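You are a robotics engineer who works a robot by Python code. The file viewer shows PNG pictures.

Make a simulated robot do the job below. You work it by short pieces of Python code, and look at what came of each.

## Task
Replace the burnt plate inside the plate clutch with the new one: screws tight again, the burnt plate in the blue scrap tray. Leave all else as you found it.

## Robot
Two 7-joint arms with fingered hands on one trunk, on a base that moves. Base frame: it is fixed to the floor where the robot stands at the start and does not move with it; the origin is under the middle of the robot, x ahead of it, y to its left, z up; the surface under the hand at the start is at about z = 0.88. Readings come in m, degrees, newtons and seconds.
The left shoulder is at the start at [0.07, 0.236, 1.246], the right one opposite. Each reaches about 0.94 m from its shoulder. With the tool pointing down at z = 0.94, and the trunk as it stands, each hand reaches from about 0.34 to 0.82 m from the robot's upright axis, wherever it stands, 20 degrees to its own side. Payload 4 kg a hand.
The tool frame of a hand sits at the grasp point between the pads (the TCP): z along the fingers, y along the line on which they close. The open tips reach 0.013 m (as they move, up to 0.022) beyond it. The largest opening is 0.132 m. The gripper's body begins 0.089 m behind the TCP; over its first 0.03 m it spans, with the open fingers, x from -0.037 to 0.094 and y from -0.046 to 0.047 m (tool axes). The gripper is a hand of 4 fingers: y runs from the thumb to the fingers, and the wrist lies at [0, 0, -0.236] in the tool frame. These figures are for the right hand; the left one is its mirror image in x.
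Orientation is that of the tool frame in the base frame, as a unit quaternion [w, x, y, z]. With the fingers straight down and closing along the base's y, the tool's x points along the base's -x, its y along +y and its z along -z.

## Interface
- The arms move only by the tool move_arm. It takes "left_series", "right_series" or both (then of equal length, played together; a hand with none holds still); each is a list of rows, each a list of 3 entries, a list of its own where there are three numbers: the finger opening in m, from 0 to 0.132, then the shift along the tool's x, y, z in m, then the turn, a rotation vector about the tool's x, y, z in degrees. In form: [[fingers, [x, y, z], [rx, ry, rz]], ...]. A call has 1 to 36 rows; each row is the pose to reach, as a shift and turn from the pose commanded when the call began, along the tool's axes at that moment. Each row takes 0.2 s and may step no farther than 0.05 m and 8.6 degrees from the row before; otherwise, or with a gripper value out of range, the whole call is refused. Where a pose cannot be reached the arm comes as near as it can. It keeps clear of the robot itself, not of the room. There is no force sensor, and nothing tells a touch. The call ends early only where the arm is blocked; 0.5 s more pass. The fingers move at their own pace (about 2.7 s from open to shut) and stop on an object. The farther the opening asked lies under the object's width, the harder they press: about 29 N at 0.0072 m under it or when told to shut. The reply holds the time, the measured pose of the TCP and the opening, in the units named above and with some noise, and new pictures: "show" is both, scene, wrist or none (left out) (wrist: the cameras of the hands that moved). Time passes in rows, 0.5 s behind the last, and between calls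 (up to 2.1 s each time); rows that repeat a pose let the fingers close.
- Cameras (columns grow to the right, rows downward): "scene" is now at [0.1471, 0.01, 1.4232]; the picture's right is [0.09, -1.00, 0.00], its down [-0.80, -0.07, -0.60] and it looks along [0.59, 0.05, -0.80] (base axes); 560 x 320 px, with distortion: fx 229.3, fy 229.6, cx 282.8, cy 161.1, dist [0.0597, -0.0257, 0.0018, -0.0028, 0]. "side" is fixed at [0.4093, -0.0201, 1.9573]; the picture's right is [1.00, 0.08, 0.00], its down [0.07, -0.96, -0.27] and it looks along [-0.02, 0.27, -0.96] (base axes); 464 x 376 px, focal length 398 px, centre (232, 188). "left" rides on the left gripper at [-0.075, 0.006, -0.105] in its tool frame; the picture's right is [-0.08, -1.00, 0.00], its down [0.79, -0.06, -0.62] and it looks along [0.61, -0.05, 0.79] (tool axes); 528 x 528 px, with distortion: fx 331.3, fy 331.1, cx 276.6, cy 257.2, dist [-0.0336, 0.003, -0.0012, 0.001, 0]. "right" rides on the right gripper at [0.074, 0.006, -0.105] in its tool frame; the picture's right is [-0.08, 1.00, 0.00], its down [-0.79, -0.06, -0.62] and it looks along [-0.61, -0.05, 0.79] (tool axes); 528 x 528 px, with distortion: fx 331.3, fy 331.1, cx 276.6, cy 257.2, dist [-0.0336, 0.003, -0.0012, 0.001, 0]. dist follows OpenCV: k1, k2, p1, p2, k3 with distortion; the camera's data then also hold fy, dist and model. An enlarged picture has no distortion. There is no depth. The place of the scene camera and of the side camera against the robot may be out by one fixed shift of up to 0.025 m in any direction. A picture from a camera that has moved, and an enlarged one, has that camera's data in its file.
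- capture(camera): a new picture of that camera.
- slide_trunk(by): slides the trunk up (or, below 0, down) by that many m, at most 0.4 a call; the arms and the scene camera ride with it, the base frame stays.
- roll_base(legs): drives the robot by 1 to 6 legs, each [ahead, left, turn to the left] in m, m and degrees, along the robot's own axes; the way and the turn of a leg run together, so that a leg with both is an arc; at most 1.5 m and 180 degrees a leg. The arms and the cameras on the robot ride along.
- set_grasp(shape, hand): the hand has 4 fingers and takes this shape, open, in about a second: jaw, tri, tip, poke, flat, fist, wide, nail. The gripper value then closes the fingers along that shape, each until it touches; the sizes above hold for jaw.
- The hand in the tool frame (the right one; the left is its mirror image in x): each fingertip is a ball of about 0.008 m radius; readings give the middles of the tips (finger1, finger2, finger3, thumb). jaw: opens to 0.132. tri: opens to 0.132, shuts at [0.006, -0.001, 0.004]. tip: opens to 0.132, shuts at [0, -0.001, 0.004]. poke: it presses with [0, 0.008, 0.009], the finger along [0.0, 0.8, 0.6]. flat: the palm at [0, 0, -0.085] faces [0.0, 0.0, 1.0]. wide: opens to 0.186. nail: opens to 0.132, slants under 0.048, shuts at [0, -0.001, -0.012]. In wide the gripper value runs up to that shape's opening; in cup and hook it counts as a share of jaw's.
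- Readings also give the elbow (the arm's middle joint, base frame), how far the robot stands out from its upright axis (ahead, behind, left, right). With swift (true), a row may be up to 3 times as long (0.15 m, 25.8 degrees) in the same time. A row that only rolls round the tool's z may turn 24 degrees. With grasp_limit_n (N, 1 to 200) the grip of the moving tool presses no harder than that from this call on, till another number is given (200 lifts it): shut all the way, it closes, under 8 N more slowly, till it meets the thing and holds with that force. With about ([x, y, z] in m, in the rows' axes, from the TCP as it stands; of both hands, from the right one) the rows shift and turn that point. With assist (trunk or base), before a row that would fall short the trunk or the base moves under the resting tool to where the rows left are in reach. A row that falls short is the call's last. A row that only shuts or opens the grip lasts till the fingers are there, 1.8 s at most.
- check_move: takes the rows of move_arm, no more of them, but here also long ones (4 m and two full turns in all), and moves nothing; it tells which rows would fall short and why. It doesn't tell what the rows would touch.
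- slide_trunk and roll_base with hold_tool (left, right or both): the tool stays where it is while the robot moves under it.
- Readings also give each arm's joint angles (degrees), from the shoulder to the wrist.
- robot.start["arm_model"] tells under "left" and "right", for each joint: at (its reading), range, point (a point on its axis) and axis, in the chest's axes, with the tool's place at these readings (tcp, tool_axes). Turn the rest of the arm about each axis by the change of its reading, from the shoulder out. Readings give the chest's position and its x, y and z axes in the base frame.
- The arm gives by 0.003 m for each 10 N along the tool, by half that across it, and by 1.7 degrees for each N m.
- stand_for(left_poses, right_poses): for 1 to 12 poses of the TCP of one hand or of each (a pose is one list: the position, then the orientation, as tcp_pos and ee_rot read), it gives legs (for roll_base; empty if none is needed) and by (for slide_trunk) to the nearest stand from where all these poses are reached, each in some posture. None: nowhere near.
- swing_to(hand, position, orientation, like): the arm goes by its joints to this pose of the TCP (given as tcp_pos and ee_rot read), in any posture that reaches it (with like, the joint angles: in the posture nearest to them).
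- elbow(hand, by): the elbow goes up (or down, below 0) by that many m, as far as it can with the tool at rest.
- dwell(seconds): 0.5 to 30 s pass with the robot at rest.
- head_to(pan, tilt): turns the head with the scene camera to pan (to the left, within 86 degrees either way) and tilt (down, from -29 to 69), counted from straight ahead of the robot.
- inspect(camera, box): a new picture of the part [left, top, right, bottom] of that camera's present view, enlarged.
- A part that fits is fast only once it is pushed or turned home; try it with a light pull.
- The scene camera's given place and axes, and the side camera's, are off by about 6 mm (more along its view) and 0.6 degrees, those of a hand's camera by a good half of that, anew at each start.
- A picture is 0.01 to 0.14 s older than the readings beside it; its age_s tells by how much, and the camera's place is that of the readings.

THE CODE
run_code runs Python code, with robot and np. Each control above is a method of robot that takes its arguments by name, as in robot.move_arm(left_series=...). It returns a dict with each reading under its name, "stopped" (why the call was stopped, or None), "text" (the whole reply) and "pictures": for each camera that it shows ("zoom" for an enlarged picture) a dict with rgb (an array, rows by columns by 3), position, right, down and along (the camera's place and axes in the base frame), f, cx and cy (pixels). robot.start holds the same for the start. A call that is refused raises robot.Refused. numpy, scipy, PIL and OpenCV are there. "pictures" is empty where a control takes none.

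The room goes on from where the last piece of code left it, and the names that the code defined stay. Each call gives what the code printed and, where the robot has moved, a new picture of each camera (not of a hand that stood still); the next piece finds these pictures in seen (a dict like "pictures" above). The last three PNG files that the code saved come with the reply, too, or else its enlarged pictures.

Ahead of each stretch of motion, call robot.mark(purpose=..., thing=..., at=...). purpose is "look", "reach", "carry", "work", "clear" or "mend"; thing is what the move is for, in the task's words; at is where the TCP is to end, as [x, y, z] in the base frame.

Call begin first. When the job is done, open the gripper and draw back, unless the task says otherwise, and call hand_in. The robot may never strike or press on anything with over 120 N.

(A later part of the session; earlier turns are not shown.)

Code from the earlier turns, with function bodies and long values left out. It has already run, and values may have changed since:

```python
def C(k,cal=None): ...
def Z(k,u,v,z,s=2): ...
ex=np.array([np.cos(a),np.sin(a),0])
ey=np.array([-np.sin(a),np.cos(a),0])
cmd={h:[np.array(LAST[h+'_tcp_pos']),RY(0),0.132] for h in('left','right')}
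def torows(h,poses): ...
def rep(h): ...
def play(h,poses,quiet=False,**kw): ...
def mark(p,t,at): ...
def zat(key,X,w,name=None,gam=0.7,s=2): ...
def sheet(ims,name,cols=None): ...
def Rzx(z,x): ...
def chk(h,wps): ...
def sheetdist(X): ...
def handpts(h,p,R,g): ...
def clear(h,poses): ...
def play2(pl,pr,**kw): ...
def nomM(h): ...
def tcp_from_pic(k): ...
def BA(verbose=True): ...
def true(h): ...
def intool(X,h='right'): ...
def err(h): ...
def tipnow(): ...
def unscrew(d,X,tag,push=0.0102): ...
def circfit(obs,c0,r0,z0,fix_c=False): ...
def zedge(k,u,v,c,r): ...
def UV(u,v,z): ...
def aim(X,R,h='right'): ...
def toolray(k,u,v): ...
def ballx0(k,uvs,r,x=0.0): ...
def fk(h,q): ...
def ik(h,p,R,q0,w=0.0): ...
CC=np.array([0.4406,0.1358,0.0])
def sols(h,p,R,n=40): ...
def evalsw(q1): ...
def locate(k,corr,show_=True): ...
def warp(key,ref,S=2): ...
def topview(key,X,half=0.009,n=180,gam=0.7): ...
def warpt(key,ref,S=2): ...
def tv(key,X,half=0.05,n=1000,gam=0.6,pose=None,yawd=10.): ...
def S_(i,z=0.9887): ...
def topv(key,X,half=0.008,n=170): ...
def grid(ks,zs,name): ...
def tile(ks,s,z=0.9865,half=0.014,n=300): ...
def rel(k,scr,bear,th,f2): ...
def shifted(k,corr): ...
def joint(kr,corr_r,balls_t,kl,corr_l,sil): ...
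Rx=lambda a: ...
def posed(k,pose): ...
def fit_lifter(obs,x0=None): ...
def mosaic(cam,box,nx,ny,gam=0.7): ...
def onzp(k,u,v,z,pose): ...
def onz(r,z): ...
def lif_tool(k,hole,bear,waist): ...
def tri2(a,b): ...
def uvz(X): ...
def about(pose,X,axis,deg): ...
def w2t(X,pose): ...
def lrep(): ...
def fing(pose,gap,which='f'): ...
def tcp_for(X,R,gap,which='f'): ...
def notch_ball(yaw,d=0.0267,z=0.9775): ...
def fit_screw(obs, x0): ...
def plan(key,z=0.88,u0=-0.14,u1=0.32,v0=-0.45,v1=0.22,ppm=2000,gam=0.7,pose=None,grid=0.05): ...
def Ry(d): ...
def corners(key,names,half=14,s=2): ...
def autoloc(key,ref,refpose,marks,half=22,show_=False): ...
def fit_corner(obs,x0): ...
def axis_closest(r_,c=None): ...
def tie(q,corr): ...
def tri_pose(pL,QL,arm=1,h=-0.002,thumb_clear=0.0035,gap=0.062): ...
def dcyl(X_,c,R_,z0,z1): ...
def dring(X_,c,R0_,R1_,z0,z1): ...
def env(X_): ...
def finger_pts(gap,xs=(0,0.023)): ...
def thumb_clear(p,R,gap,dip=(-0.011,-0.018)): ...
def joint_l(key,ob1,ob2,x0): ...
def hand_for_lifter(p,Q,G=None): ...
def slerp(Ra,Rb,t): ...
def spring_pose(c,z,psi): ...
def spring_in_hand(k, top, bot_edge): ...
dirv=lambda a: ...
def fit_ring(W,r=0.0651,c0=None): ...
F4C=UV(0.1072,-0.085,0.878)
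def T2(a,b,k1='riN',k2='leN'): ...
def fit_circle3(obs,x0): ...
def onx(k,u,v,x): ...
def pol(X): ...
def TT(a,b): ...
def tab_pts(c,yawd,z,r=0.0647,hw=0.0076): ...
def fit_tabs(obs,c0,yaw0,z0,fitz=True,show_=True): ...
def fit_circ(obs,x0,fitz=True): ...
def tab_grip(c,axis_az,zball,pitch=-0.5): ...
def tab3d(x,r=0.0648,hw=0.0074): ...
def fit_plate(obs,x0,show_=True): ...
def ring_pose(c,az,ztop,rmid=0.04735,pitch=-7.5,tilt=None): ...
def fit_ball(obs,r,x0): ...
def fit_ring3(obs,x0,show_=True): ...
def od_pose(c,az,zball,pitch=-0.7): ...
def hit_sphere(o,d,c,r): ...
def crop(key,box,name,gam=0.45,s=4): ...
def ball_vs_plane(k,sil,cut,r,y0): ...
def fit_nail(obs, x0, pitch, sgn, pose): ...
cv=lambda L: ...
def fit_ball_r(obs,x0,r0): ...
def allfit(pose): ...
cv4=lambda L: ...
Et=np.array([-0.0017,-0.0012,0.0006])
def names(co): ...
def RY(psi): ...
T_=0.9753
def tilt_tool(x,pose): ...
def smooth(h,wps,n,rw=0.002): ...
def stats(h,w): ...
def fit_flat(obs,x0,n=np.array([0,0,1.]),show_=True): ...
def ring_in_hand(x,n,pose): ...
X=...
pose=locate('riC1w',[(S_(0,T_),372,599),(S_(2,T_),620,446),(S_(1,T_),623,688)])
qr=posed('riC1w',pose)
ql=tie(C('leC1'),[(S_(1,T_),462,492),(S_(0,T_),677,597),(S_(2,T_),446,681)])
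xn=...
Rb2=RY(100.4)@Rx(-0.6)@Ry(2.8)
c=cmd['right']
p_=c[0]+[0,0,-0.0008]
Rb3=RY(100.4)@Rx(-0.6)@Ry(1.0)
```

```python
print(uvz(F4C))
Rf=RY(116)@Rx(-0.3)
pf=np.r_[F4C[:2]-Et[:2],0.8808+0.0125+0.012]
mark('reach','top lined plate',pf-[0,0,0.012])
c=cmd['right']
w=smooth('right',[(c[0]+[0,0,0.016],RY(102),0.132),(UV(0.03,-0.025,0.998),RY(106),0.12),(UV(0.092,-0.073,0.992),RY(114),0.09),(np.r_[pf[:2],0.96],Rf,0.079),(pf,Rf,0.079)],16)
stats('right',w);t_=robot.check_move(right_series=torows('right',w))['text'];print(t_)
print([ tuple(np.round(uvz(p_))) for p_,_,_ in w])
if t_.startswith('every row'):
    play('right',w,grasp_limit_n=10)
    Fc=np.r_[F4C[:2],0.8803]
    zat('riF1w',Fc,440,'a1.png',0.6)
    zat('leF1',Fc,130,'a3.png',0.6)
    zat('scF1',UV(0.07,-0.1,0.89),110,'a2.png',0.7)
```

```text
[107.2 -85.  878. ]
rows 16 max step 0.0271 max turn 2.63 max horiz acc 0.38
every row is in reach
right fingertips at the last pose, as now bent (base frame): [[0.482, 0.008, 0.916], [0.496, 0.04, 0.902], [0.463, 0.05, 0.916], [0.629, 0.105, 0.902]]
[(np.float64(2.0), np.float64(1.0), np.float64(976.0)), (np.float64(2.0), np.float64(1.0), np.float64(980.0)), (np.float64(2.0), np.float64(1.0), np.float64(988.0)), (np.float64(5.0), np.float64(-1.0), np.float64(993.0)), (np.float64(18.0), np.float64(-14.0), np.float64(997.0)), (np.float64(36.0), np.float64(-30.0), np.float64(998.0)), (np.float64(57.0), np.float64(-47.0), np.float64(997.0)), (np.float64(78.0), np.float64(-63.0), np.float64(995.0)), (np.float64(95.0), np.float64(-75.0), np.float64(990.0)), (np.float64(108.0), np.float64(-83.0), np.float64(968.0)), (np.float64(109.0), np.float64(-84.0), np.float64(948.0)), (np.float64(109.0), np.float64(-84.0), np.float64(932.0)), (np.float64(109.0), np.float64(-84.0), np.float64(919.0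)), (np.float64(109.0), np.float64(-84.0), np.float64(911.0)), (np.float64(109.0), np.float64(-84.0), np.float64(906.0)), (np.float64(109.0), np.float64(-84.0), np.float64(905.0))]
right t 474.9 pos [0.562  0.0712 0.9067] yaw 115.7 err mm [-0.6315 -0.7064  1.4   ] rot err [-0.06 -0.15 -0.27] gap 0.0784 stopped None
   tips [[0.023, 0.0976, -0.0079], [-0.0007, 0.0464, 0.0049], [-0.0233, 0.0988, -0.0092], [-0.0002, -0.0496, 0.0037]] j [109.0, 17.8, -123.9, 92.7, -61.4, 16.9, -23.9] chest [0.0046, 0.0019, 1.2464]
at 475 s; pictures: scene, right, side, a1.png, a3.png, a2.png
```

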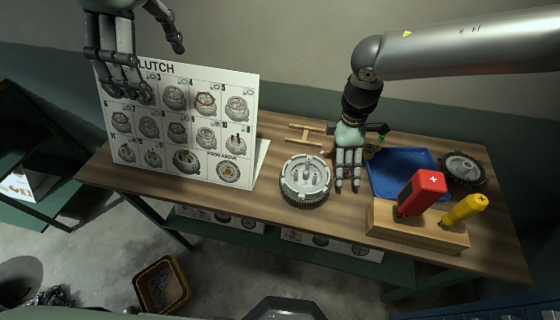

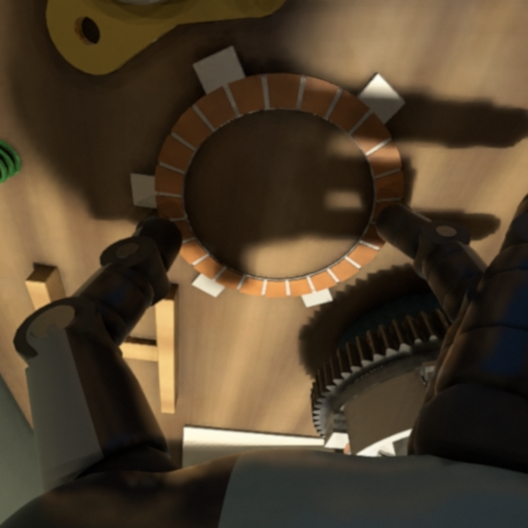

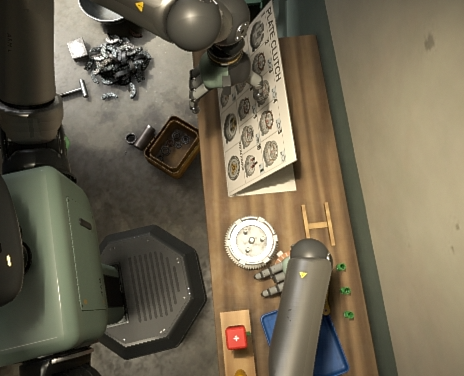

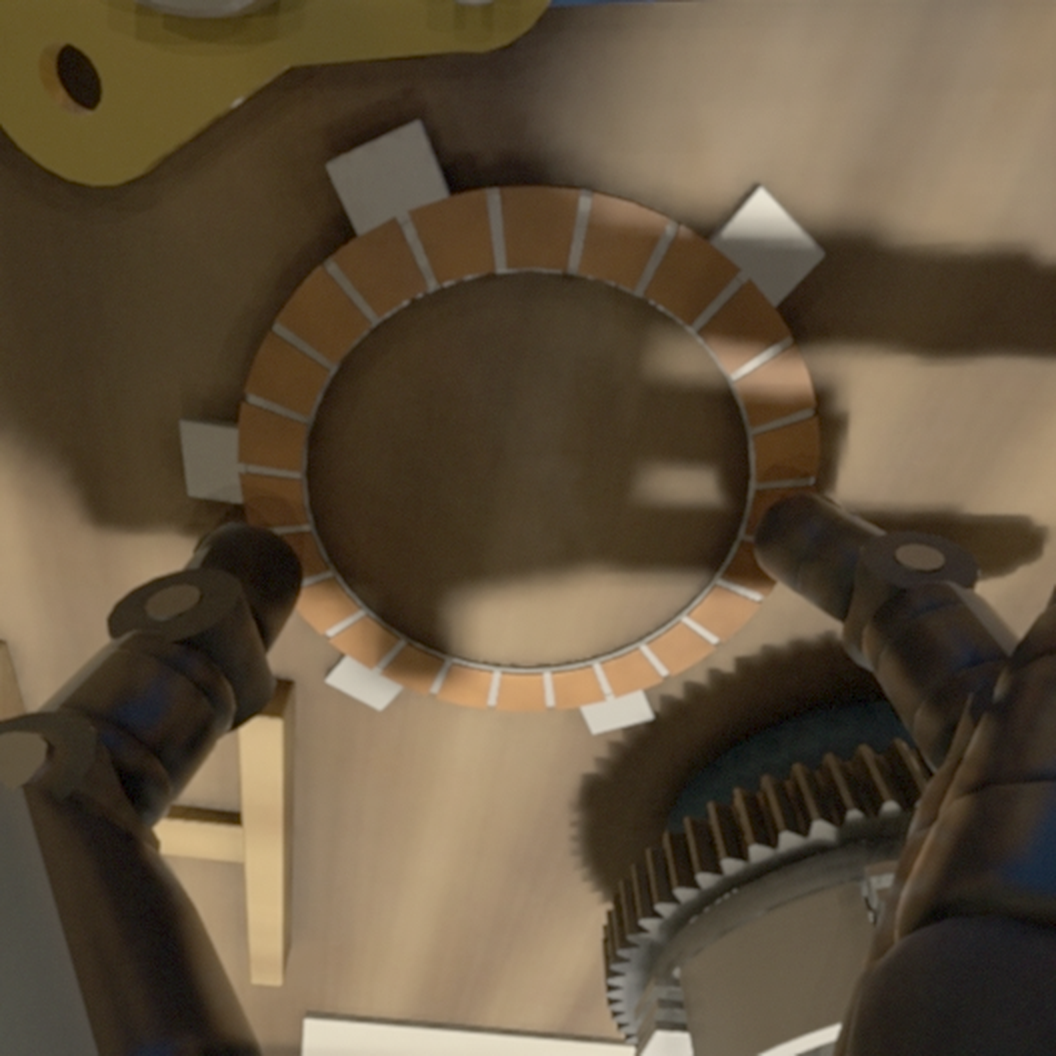

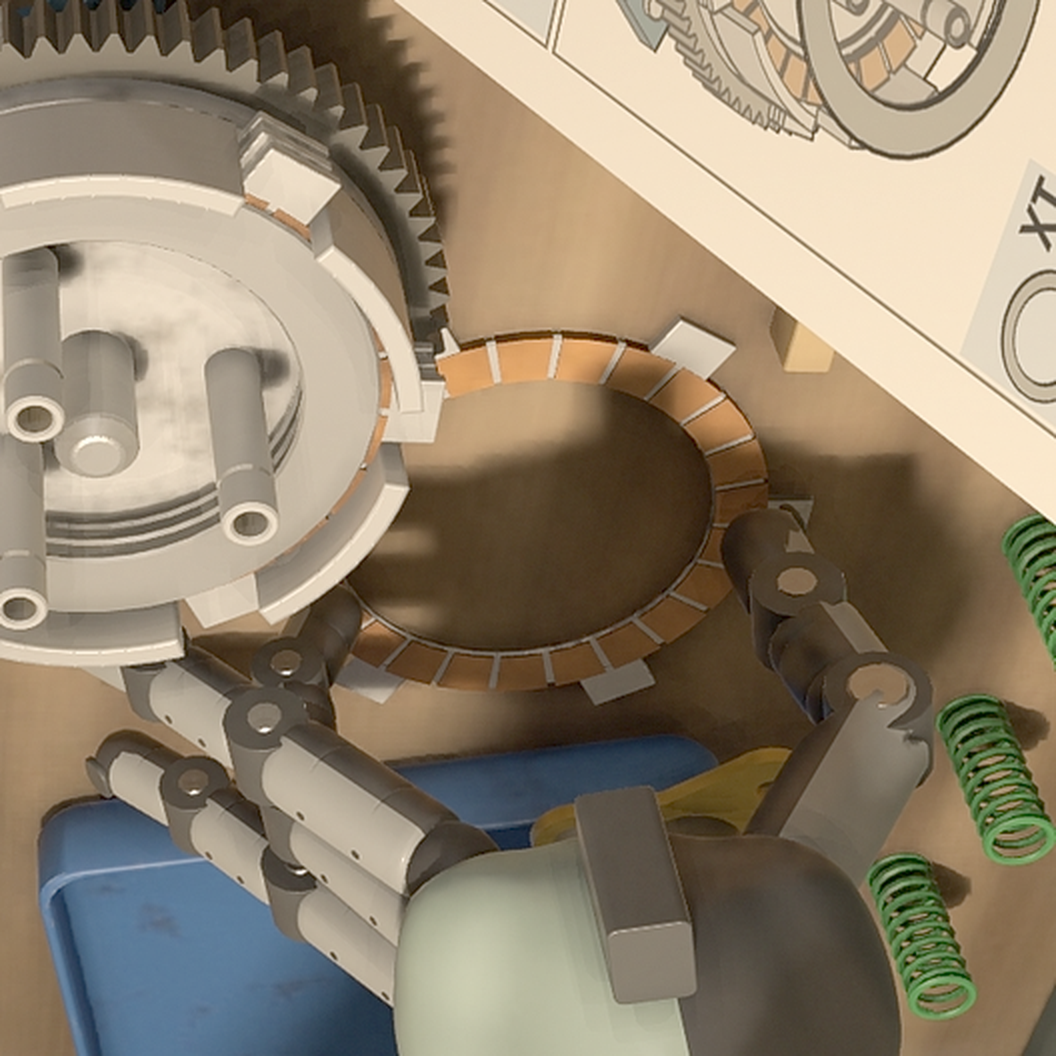

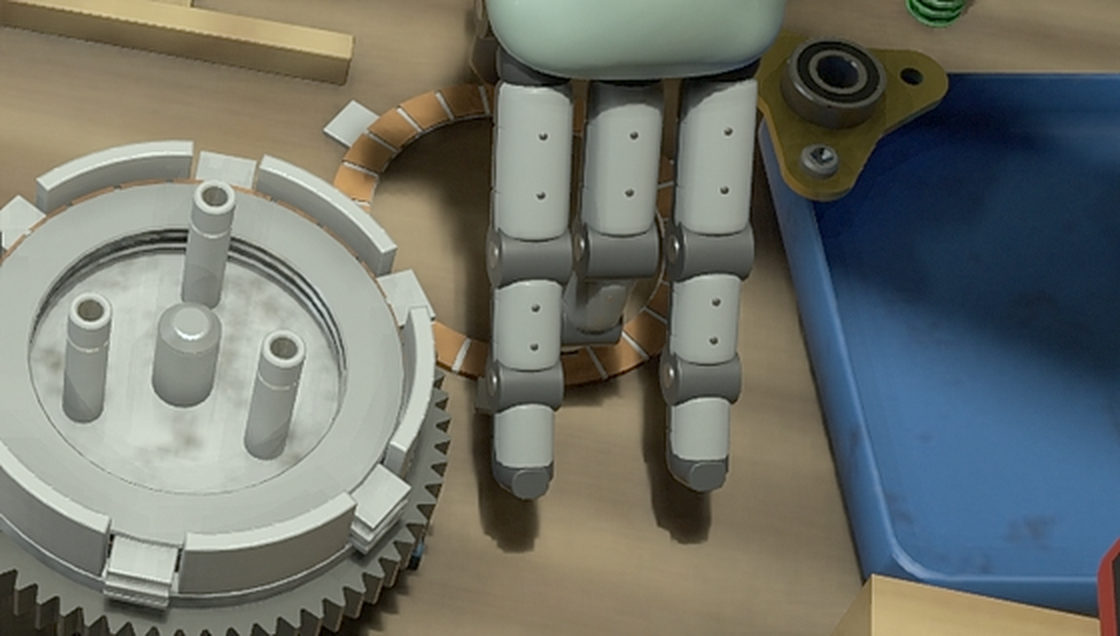

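```python
qr=C('riF1w');pose=tcp_from_pic('riF1w');print(uvz(pose[0]),'pic-cmd',(pose[0]-cmd['right'][0])*1000)
x4=fit_plate([(qr,[(327,163),(419,120),(761,184),(825,255),(179,421),(189,498),(325,682),(381,710),(592,734),(656,716)])],np.r_[Fc,0,0,12])
print('in tool',w2t(x4[:3],pose)*1000,tilt_tool(x4,pose))
print('lifter outline',[tuple(np.round(uvz(Z('riF1w',u_,v_,0.905))[:2])) for u_,v_ in ((100,186),(30,160),(160,165),(290,70),(490,50),(545,10))])
```

```text
[107.3 -84.6 906. ] pic-cmd [-1.7205 -0.7484  0.7284]
plate: centre [106.9 -83.1 881.5] tilt [ 0.39 -0.53] yaw 12.33 res [ 0.5  0.2 -0.9  0.7  2.3  0.8 -0.7 -3.5  0.6  1.4 -0.8 -3.2  0.5 -0.1 -0.9  0.6  2.1 -1.  -3.3  1.2]
in tool [-1.4014 -0.1419 24.5282] [0.01 0.79]
lifter outline [(np.float64(171.0), np.float64(-130.0)), (np.float64(179.0), np.float64(-131.0)), (np.float64(163.0), np.float64(-134.0)), (np.float64(148.0), np.float64(-146.0)), (np.float64(126.0), np.float64(-153.0)), (np.float64(121.0), np.float64(-157.0))]
at 475 s; pictures: none, as the robot has not moved
```

```python
c=cmd['right'];pf=c[0]+Rf@np.array([-0.0014,0.0006,0])+[0,0,-0.012]
w=smooth('right',[(pf,Rf,0.079)],5)
play('right',w,quiet=True)
mark('work','top lined plate',pf)
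play('right',smooth('right',[(pf,RY(131.5)@Rx(-0.3),0.079)],6))
zat('riF2w',Fc,440,'a1.png',0.6)
zat('leF2',Fc,130,'a3.png',0.6)
zat('scF2',UV(0.07,-0.1,0.89),110,'a2.png',0.7)
```

```text
right t 477.7 pos [0.5602 0.0733 0.8957] yaw 131.4 err mm [-1.2785  0.3983  2.3969] rot err [ 0.03  0.23 -0.07] gap 0.0817 stopped None
   tips [[0.023, 0.0976, -0.0079], [-0.0007, 0.0483, 0.0059], [-0.0233, 0.0988, -0.0092], [-0.0002, -0.0486, 0.0042]] j [109.1, 16.4, -126.2, 92.1, -58.9, 17.4, -38.8] chest [0.004, 0.0026, 1.2465]
at 478 s; pictures: scene, right, side, a1.png, a3.png, a2.png
```

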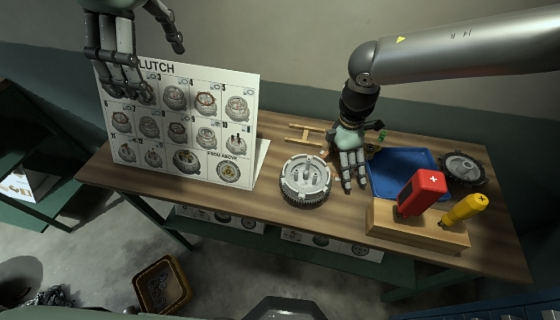

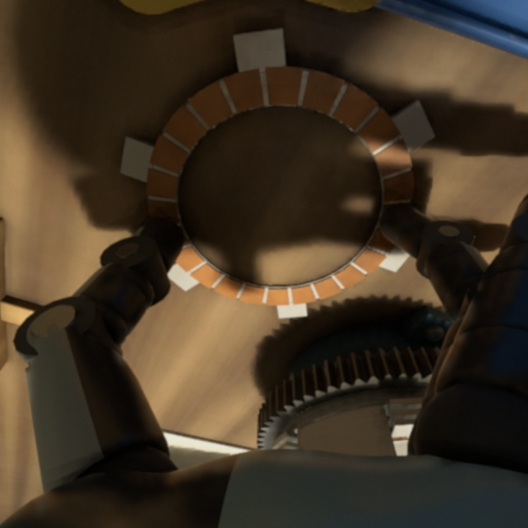

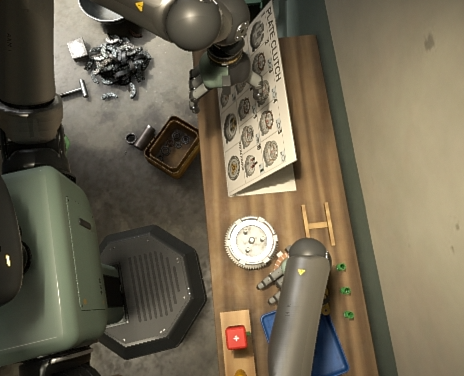

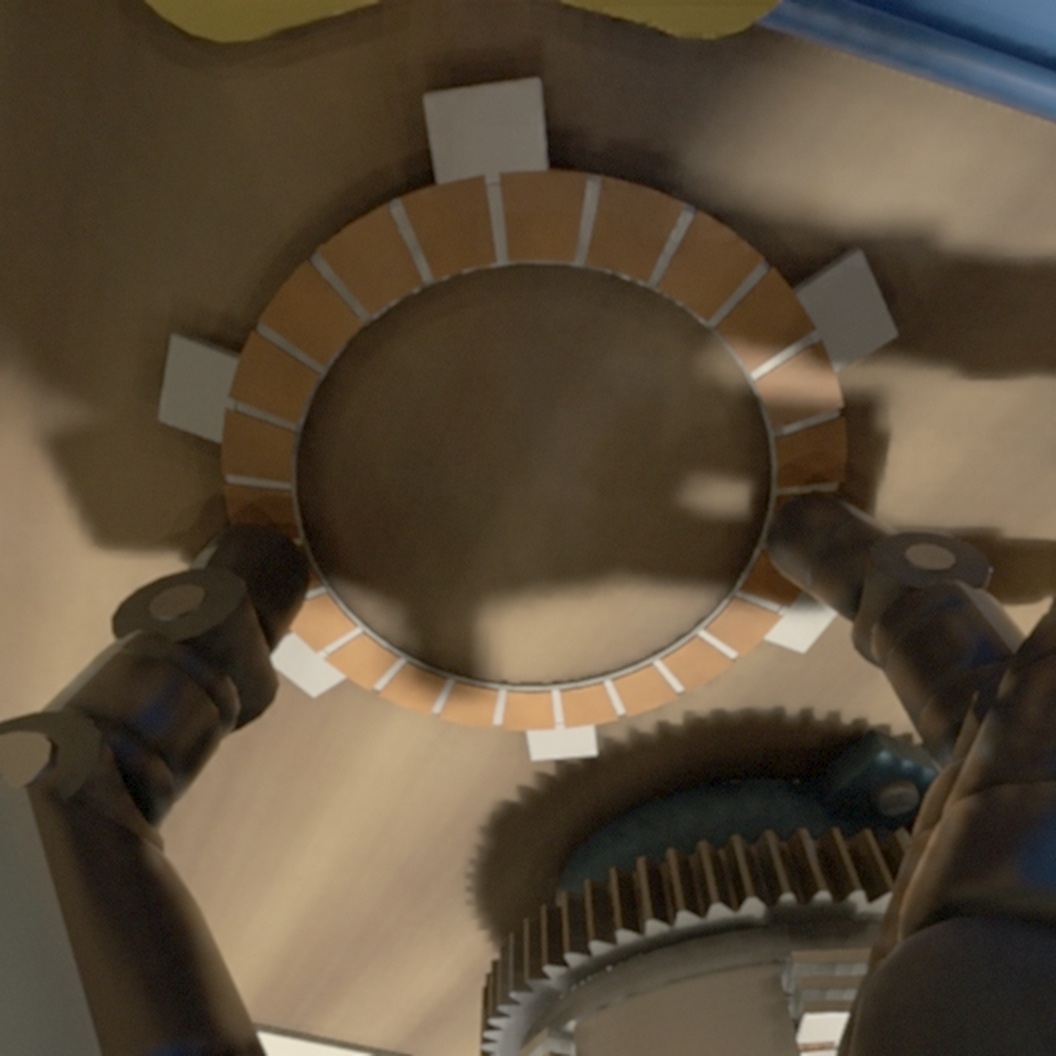

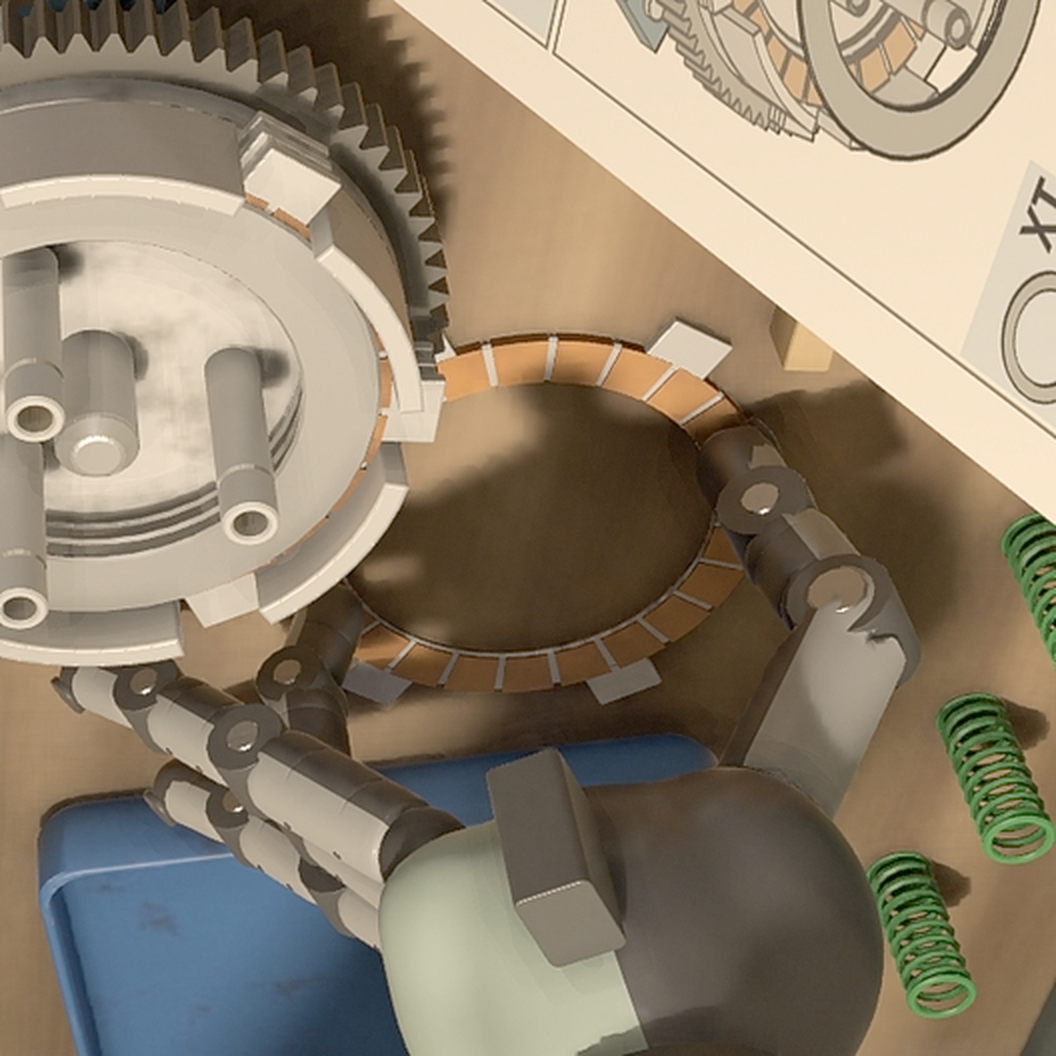

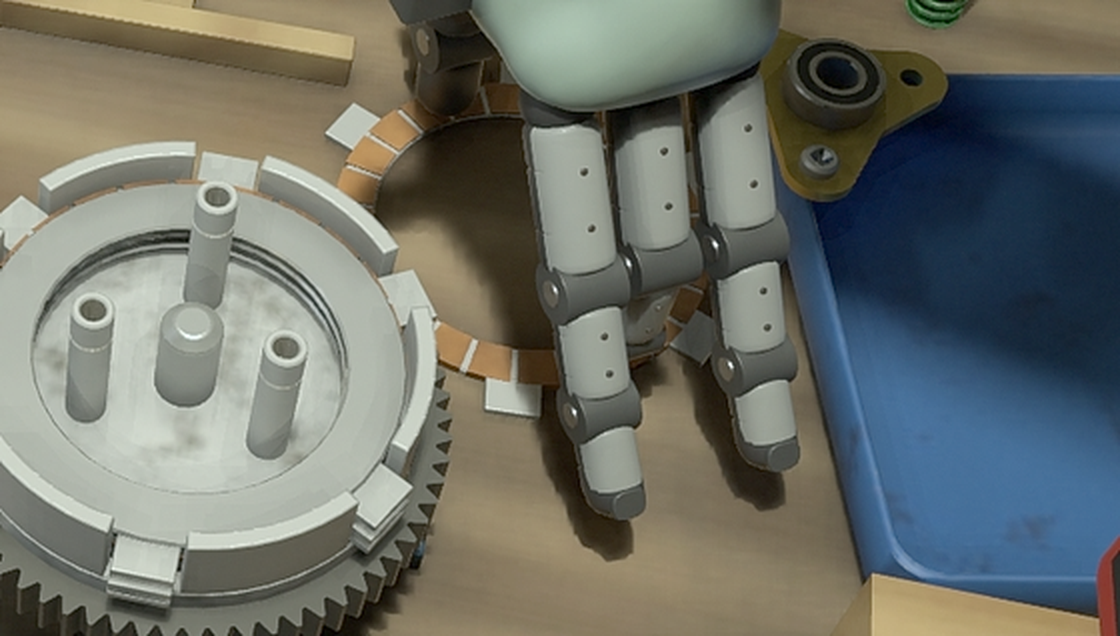

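```python
qr=C('riF2w');pose=tcp_from_pic('riF2w');print(uvz(pose[0]),'pic-cmd',(pose[0]-cmd['right'][0])*1000)
x4=fit_plate([(qr,[(423,94),(540,77),(861,250),(899,334),(173,334),(158,417),(314,697),(531,761),(599,755),(805,652),(836,615)])],x4)
print('in tool',w2t(x4[:3],pose)*1000,tilt_tool(x4,pose))
Ef=pose[0]-cmd['right'][0]
azt=x4[5]+180   # base azimuth of the near tab
tip=x4[:3]+0.0648*dirv(azt)+0.004*dirv(azt+90)
th=205.0        # base azimuth of the pinch line (uv 195)
d=dirv(th);b=(tip-x4[:3])@d;off=np.linalg.norm((tip-x4[:3])-b*d);inner=x4[:3]+(tip-x4[:3]-b*d)+np.sqrt(0.044**2-off**2)*d
mid=(tip+inner)/2;print('tip',uvz(tip),'inner',uvz(inner),'width',np.linalg.norm(tip-inner),'offset',off)
Rn=RY(th-90)@Rx(1.5)
pn=mid+Rn@np.array([0.0005,0.0008,0]);pn[2]=x4[2]-0.00265-0.0012
print(uvz(pn))
for nm,v_ in (('near idle pip',[-0.023,0.07,-0.046]),('near idle dip',[-0.023,0.085,-0.027]),('near idle tip',[-0.023,0.1,-0.011]),('far idle tip',[0.023,0.1,-0.011]),('dip',[0,0.045,-0.018])):
    q_=uvz(pn+Rn@np.array(v_));print(nm,q_,np.hypot(q_[0],q_[1]).round())
```

```text
[105.6 -82.8 896.8] pic-cmd [-2.4849 -0.2718  3.4733]
plate: centre [106.2 -84.7 882. ] tilt [0.25 0.21] yaw 13.61 res [  2.3  -0.5  -2.2   0.9   1.    0.9  -1.1  -0.5  -1.3   0.    1.    0.3  -1.6  -0.6   1.2  -0.4  -3.4   0.5   0.    1.1  14.2 -14.6]
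in tool [ 2.0226  0.4334 14.7672] [0.16 0.47]
tip [ 41.8 -92.8 882. ] inner [ 62.3 -87.3 882. ] width 0.021218314928516148 offset 0.008876224737019812
[ 51.4 -90.8 878.2]
near idle pip [-23.3 -87.  922.3] 90.0
near idle dip [-37.3 -90.7 902.9] 98.0
near idle tip [-51.4 -94.5 886.5] 108.0
far idle tip [ -39.5 -138.9  886.5] 144.0
dip [   7.5 -102.5  895. ] 103.0
at 478 s; pictures: none, as the robot has not moved
```

```python
pn_c=pn-np.array([-0.002,-0.0005,0.0012])
mark('reach','top lined plate',pn_c)
c=cmd['right']
w=smooth('right',[(c[0]+[0,0,0.008],RY(131)@Rx(0),0.079),(np.r_[(c[0][:2]+pn_c[:2])/2,0.905],RY(122)@Rx(0.5),0.055),(np.r_[pn_c[:2],0.901],Rn,0.030),(pn_c+[0,0,0.008],Rn,0.028)],14,rw=0.001)
w=[(p_,R_x,max(0.028,0.079-0.009*max(0,i-1))) for i,(p_,R_x,g_) in enumerate(w)]
stats('right',w);print([(tuple(np.round(uvz(p_)).astype(int).tolist()),round(g_,3)) for p_,_,g_ in w])
play('right',w)
Xq=np.r_[pn[:2],0.882]
zat('riF3w',Xq,528,'a1.png',0.6)
zat('riF3',Xq,180,'a3.png',0.5)
zat('scF3',UV(0.03,-0.1,0.89),94,'a2.png',0.7)
```

```text
rows 14 max step 0.0134 max turn 3.08 max horiz acc 0.19
[((108, -83, 894), 0.079), ((108, -83, 896), 0.079), ((108, -83, 900), 0.07), ((107, -83, 902), 0.061), ((100, -84, 904), 0.052), ((88, -86, 905), 0.043), ((76, -87, 905), 0.034), ((63, -89, 904), 0.028), ((54, -90, 902), 0.028), ((53, -91, 899), 0.028), ((53, -91, 893), 0.028), ((53, -91, 888), 0.028), ((53, -91, 886), 0.028), ((53, -91, 885), 0.028)]
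right t 480.8 pos [0.507  0.0569 0.8856] yaw 114.9 err mm [-1.9517  1.0616  0.6429] rot err [-0.1   0.07 -0.09] gap 0.029 stopped None
   tips [[0.0228, 0.1003, -0.0098], [0.0001, 0.0224, -0.0112], [-0.0232, 0.1003, -0.0105], [0.0001, -0.0242, -0.0126]] j [107.8, 21.5, -123.0, 106.1, -60.1, 7.3, -14.7] chest [0.0042, 0.0029, 1.2465]
at 481 s; pictures: scene, right, side, a1.png, a3.png, a2.png
```

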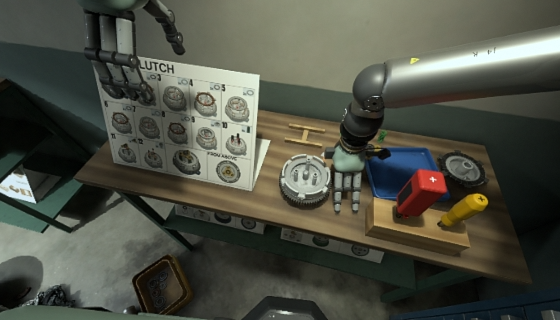

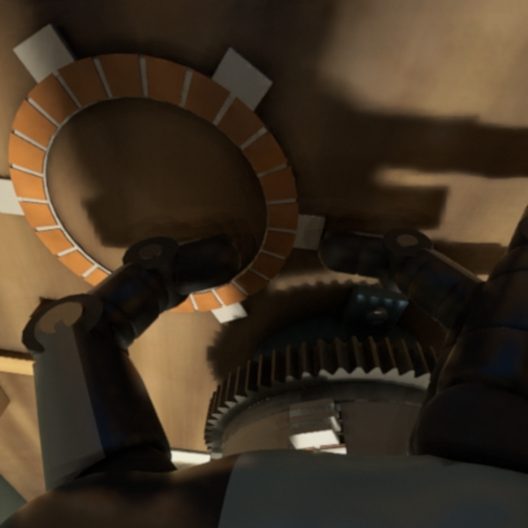

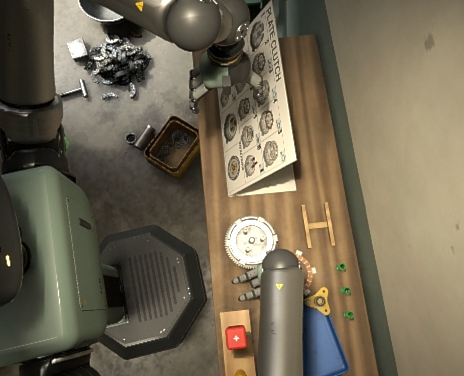

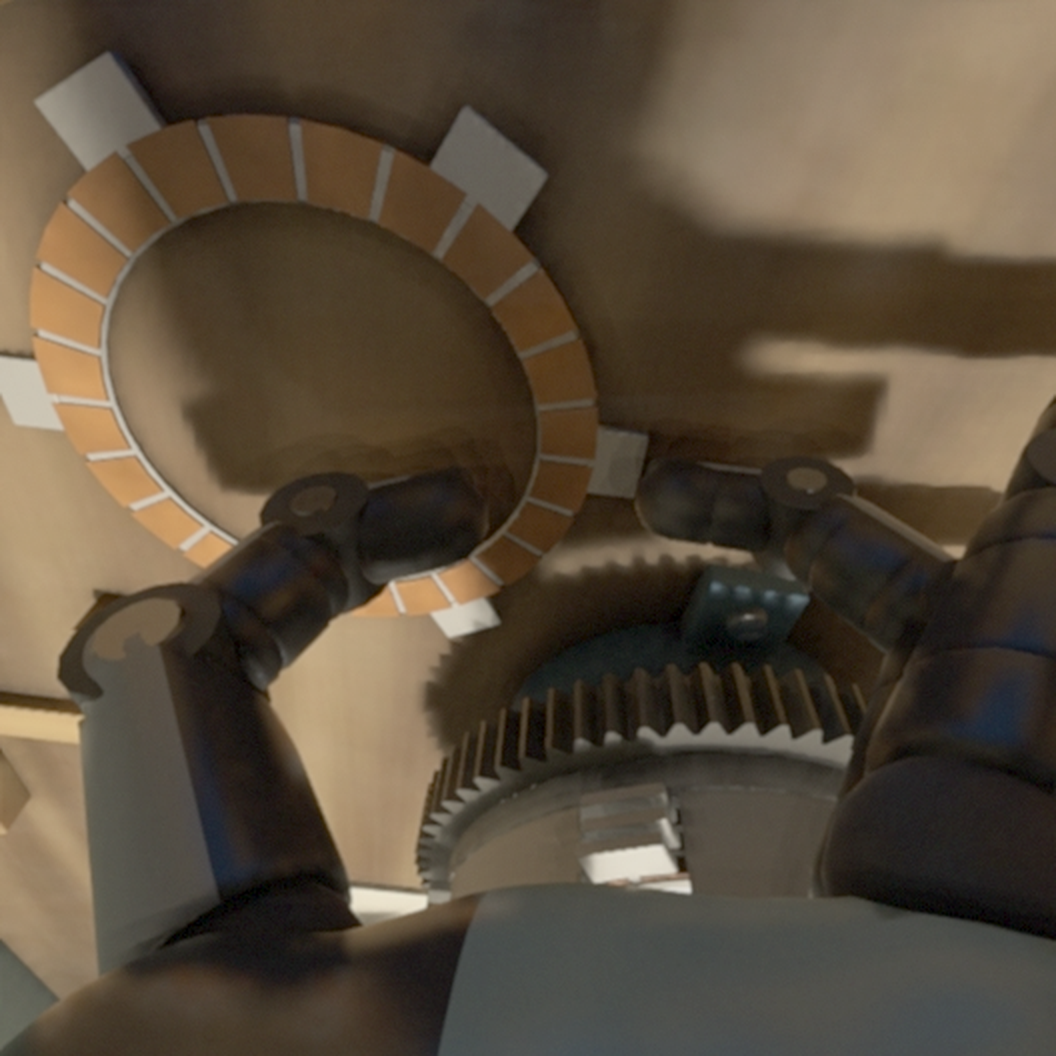

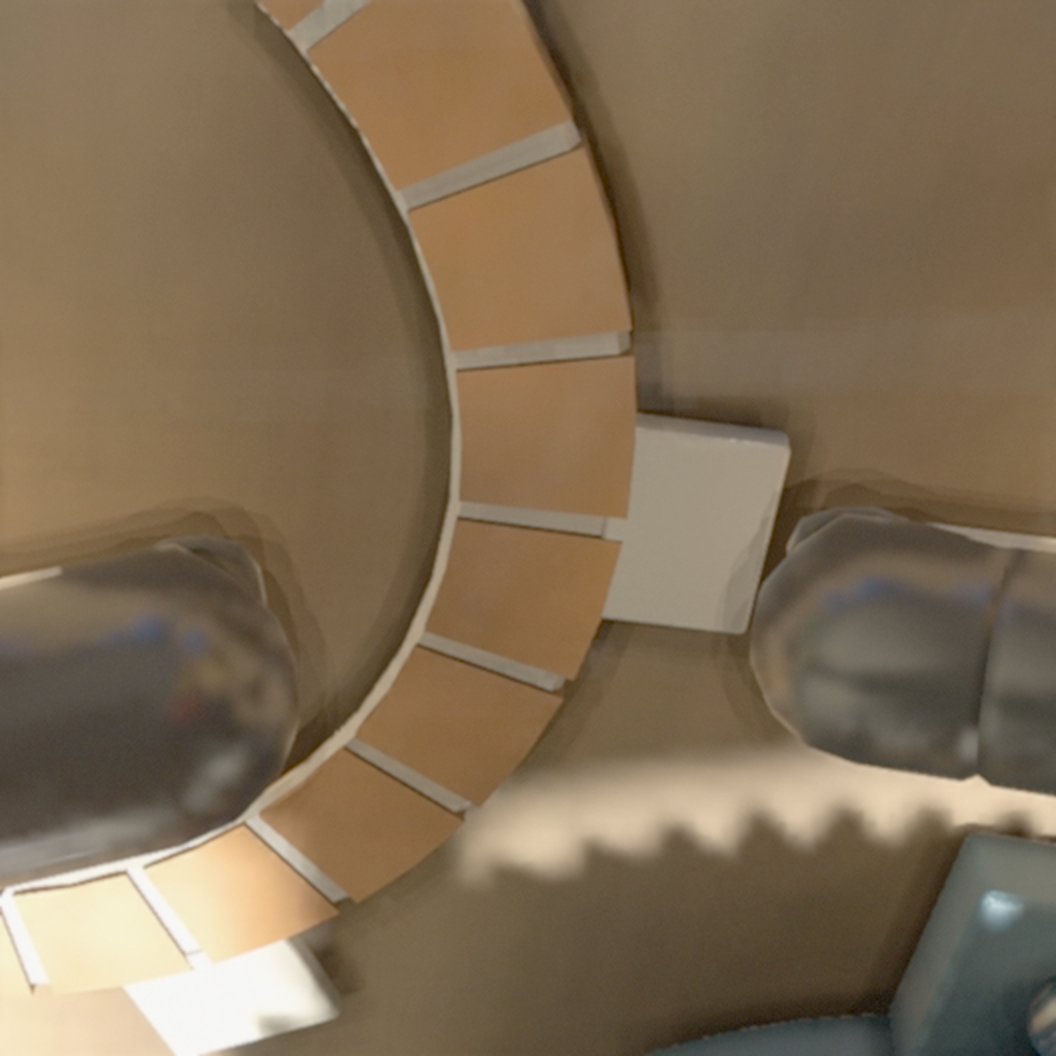

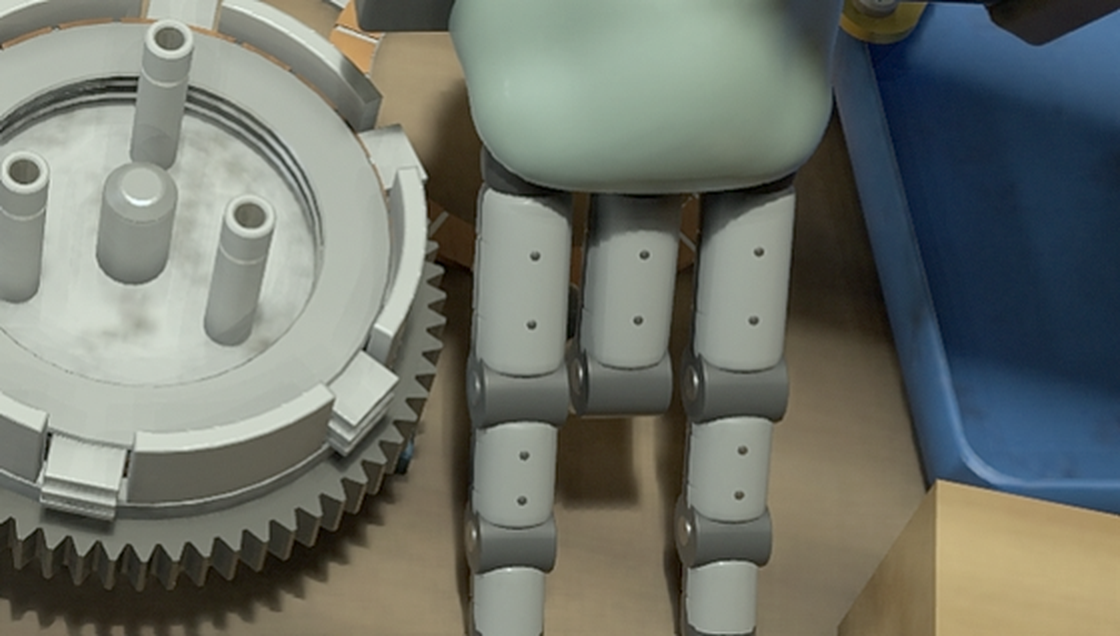

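```python
qr=C('riF3w');pose=tcp_from_pic('riF3w');print(uvz(pose[0]),'pic-cmd',(pose[0]-cmd['right'][0])*1000)
x4=fit_plate([(qr,[(35,103),(107,53),(466,106),(546,176),(648,436),(633,498),(500,624),(448,640)]),(C('riF3'),[(790,446),(744,634)])],x4)
print('in tool',w2t(x4[:3],pose)*1000,tilt_tool(x4,pose))
Ef=pose[0]-cmd['right'][0]
azt=x4[5]+180
tip=x4[:3]+0.0648*dirv(azt)+0.0038*dirv(azt+90)
th=200.8
d=dirv(th);b=(tip-x4[:3])@d;off=np.linalg.norm((tip-x4[:3])-b*d);inner=x4[:3]+(tip-x4[:3]-b*d)+np.sqrt(0.044**2-off**2)*d
mid=(tip+inner)/2;print('tip',uvz(tip),'inner',uvz(inner),'width',np.linalg.norm(tip-inner),'offset',off)
Rn=RY(th-90)@Rx(1.5)
pn=mid+Rn@np.array([0.0004,0.0008,0]);pn[2]=x4[2]-0.00265-0.0012
print(uvz(pn),uvz(pose[0]))
for nm,v_ in (('near idle pip',[-0.023,0.07,-0.046]),('near idle dip',[-0.023,0.085,-0.027])):
    q_=uvz(pn+Rn@np.array(v_));print(nm,q_,np.hypot(q_[0],q_[1]).round())
```

```text
[ 51.5 -90.5 885.4] pic-cmd [-1.8731 -0.2197  0.4456]
plate: centre [ 99.8 -88.4 881.6] tilt [ 0.83 -0.1 ] yaw 13.63 res [-0.4 -1.9  0.4  0.9  0.3  0.6 -0.2 -2.4  0.2  2.1  0.9 -1.3  0.2  1.7  1.8 -0.1 -1.7  4.9  0.6 -4.2]
in tool [ 10.3774 -47.0424   5.0112] [ 0.71 -1.07]
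tip [ 35.4 -96.3 881.6] inner [ 56.  -92.4 881.6] width 0.020979908186446312 offset 0.004317193679991162
[ 44.9 -94.9 877.8] [ 51.5 -90.5 885.4]
near idle pip [-29.3 -85.6 921.9] 90.0
near idle dip [-43.5 -88.3 902.5] 98.0
at 481 s; pictures: none, as the robot has not moved
```

```python
th=azt+3.0
d=dirv(th);mid=x4[:3]+0.0544*d
Rn=RY(th-90)@Rx(1.5)
pn=mid+Rn@np.array([0.0004,0.0008,0]);pn[2]=x4[2]-0.00265-0.0015
print(uvz(pn))
for nm,v_ in (('near idle pip',[-0.023,0.07,-0.046]),('near idle dip',[-0.023,0.085,-0.027])):
    q_=uvz(pn+Rn@np.array(v_));print(nm,q_,np.hypot(q_[0],q_[1]).round())
pn_c=pn-Ef
mark('reach','top lined plate',pn_c)
play('right',smooth('right',[(pn_c+[0,0,0.006],Rn,0.028),(pn_c,Rn,0.028)],7,rw=0.001))
Xq=np.r_[pn[:2],0.882]
zat('riF4w',Xq,528,'a1.png',0.6)
zat('riF4',Xq,180,'a3.png',0.5)
zat('scF4',UV(0.0,-0.1,0.89),94,'a2.png',0.7)
```

```text
[ 45.  -95.2 877.5]
near idle pip [-28.4 -80.5 921.6] 85.0
near idle dip [-42.8 -82.2 902.2] 93.0
right t 482.7 pos [0.5022 0.0497 0.8791] yaw 106.6 err mm [-1.1171 -0.409   2.0621] rot err [ 0.01  0.11 -0.05] gap 0.0283 stopped None
   tips [[0.0231, 0.1018, -0.0125], [0.0001, 0.0224, -0.0112], [-0.0231, 0.1008, -0.0114], [0.0001, -0.0242, -0.0126]] j [106.4, 22.6, -122.2, 107.2, -61.1, 5.6, -6.4] chest [0.0041, 0.003, 1.2465]
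at 483 s; pictures: scene, right, side, a1.png, a3.png, a2.png
```

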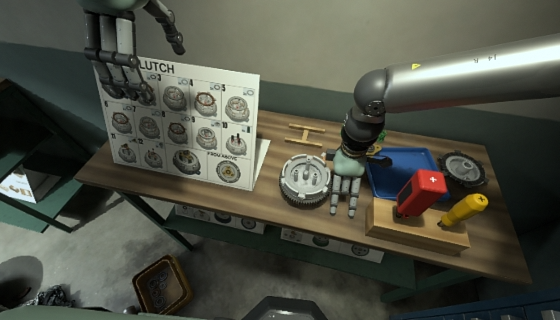

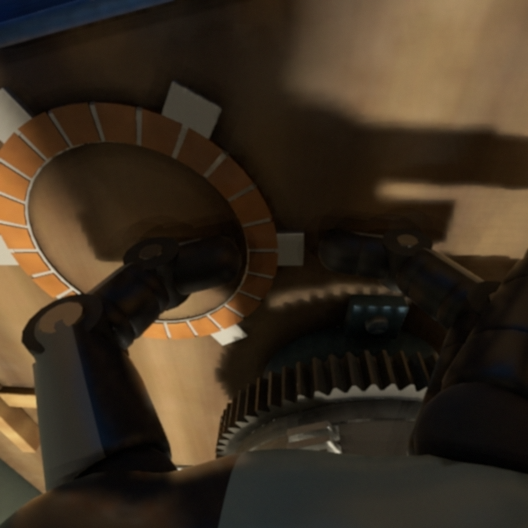

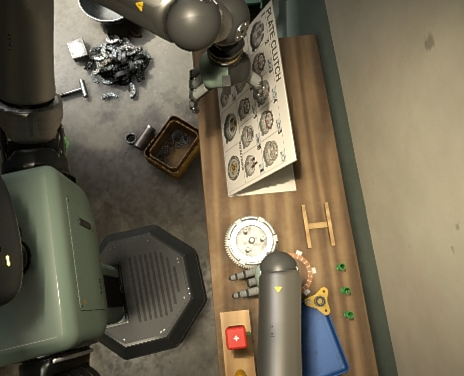

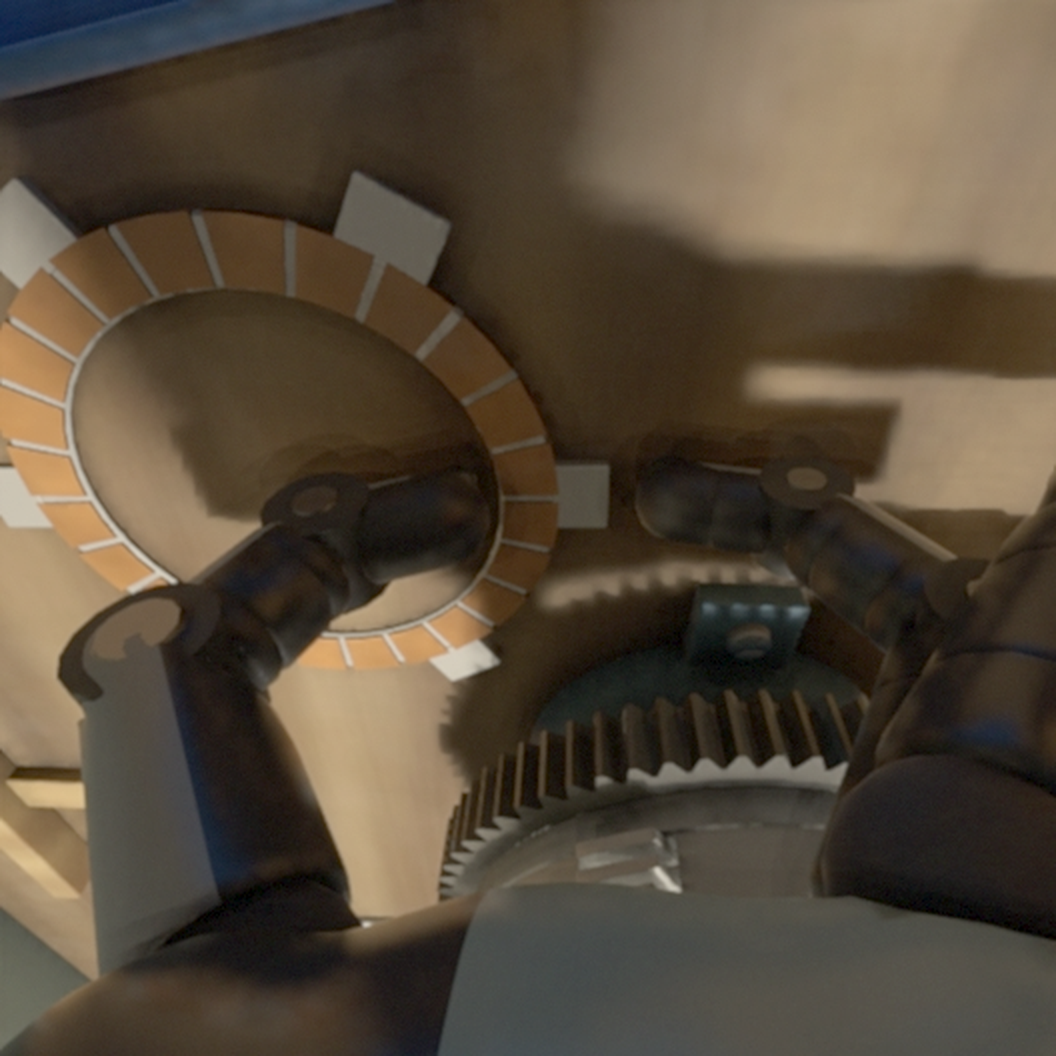

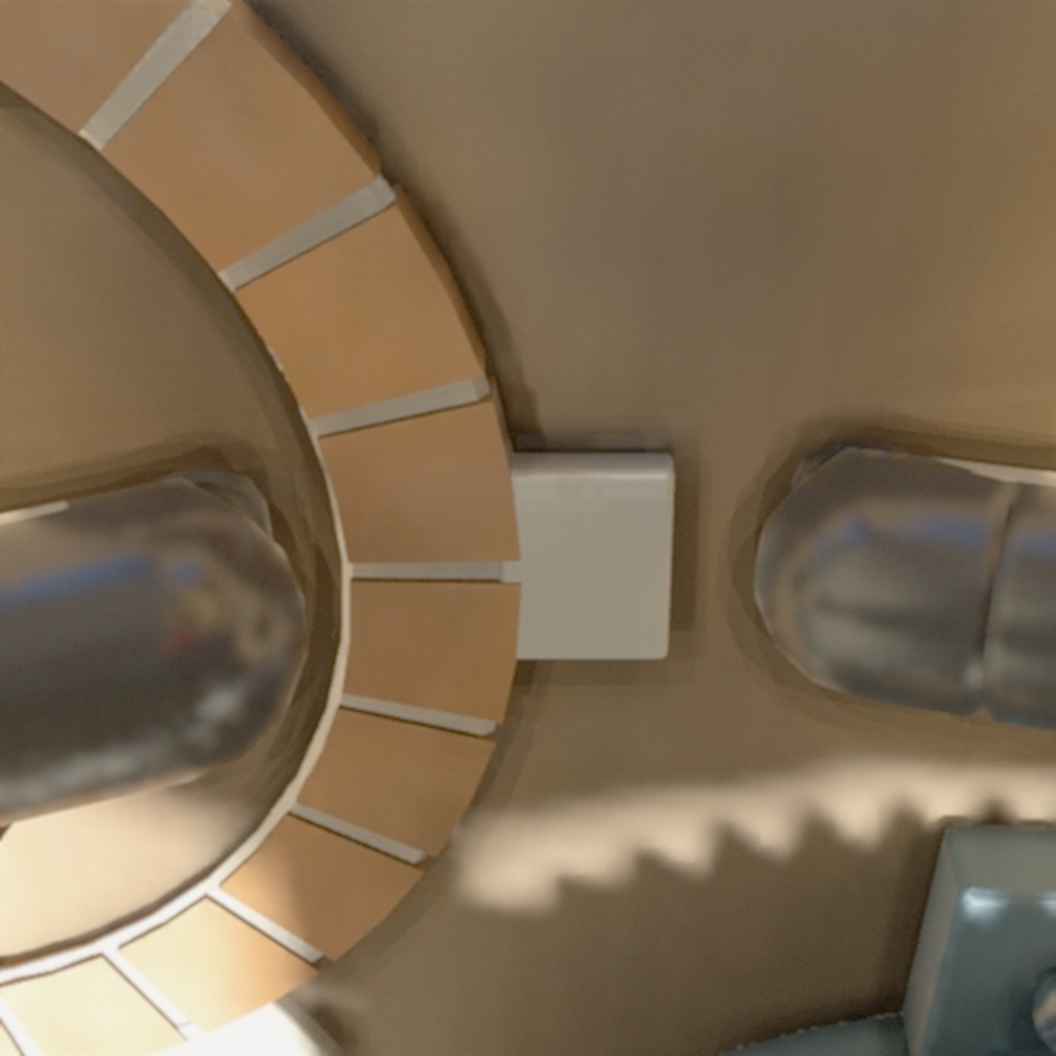

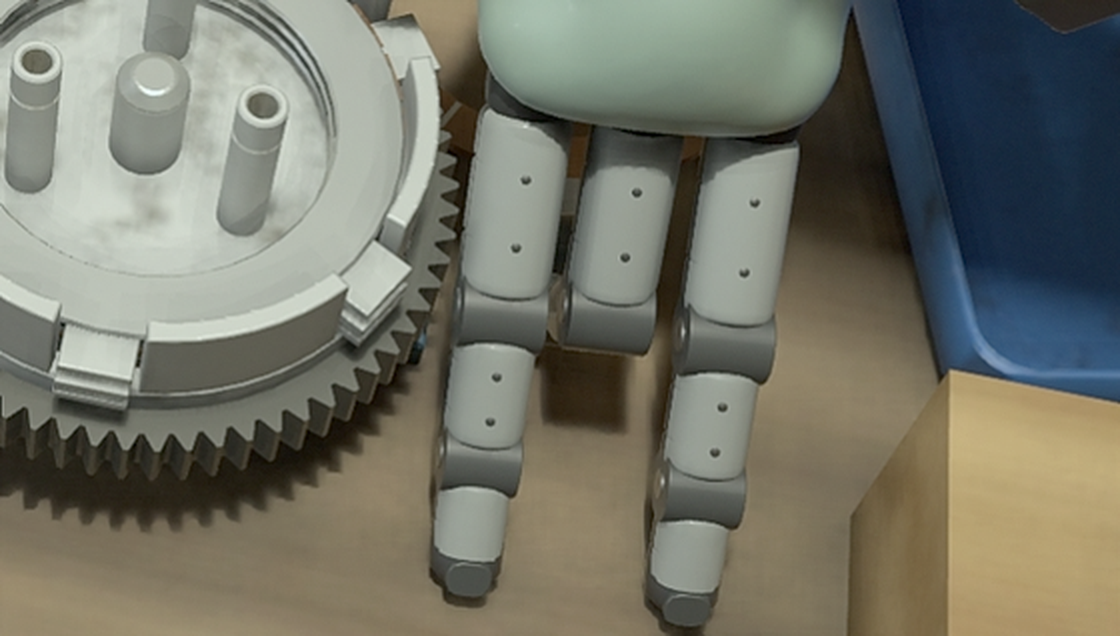

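```python
qr=C('riF4w');pose=tcp_from_pic('riF4w');print(uvz(pose[0]),'pic-cmd',(pose[0]-cmd['right'][0])*1000)
x4=fit_plate([(qr,[(15,180),(356,172),(451,221),(609,467),(607,527),(500,662),(452,682),(7,527)]),(C('riF4'),[(673,468),(667,658)])],x4)
print('in tool',w2t(x4[:3],pose)*1000,tilt_tool(x4,pose))
print('near tab tip in tool',w2t(x4[:3]+0.0648*dirv(x4[5]+180),pose)*1000)
```

```text
[ 45.1 -96.2 879.6] pic-cmd [-1.5681 -1.2259  2.5444]
plate: centre [100.2 -89.3 883.1] tilt [ 0.72 -0.16] yaw 13.46 res [-0.2 -2.   0.9 -0.7 -1.8  2.4  0.1 -0.2 -0.  -1.3 -0.1  2.2  1.4  0.3  0.5  0.4  0.1  4.6 -0.3 -5.3]
in tool [ -0.6257 -55.566   -2.1714] [ 0.64 -1.04]
near tab tip in tool [-4.1019  9.1213 -3.752 ]
at 483 s; pictures: none, as the robot has not moved
```

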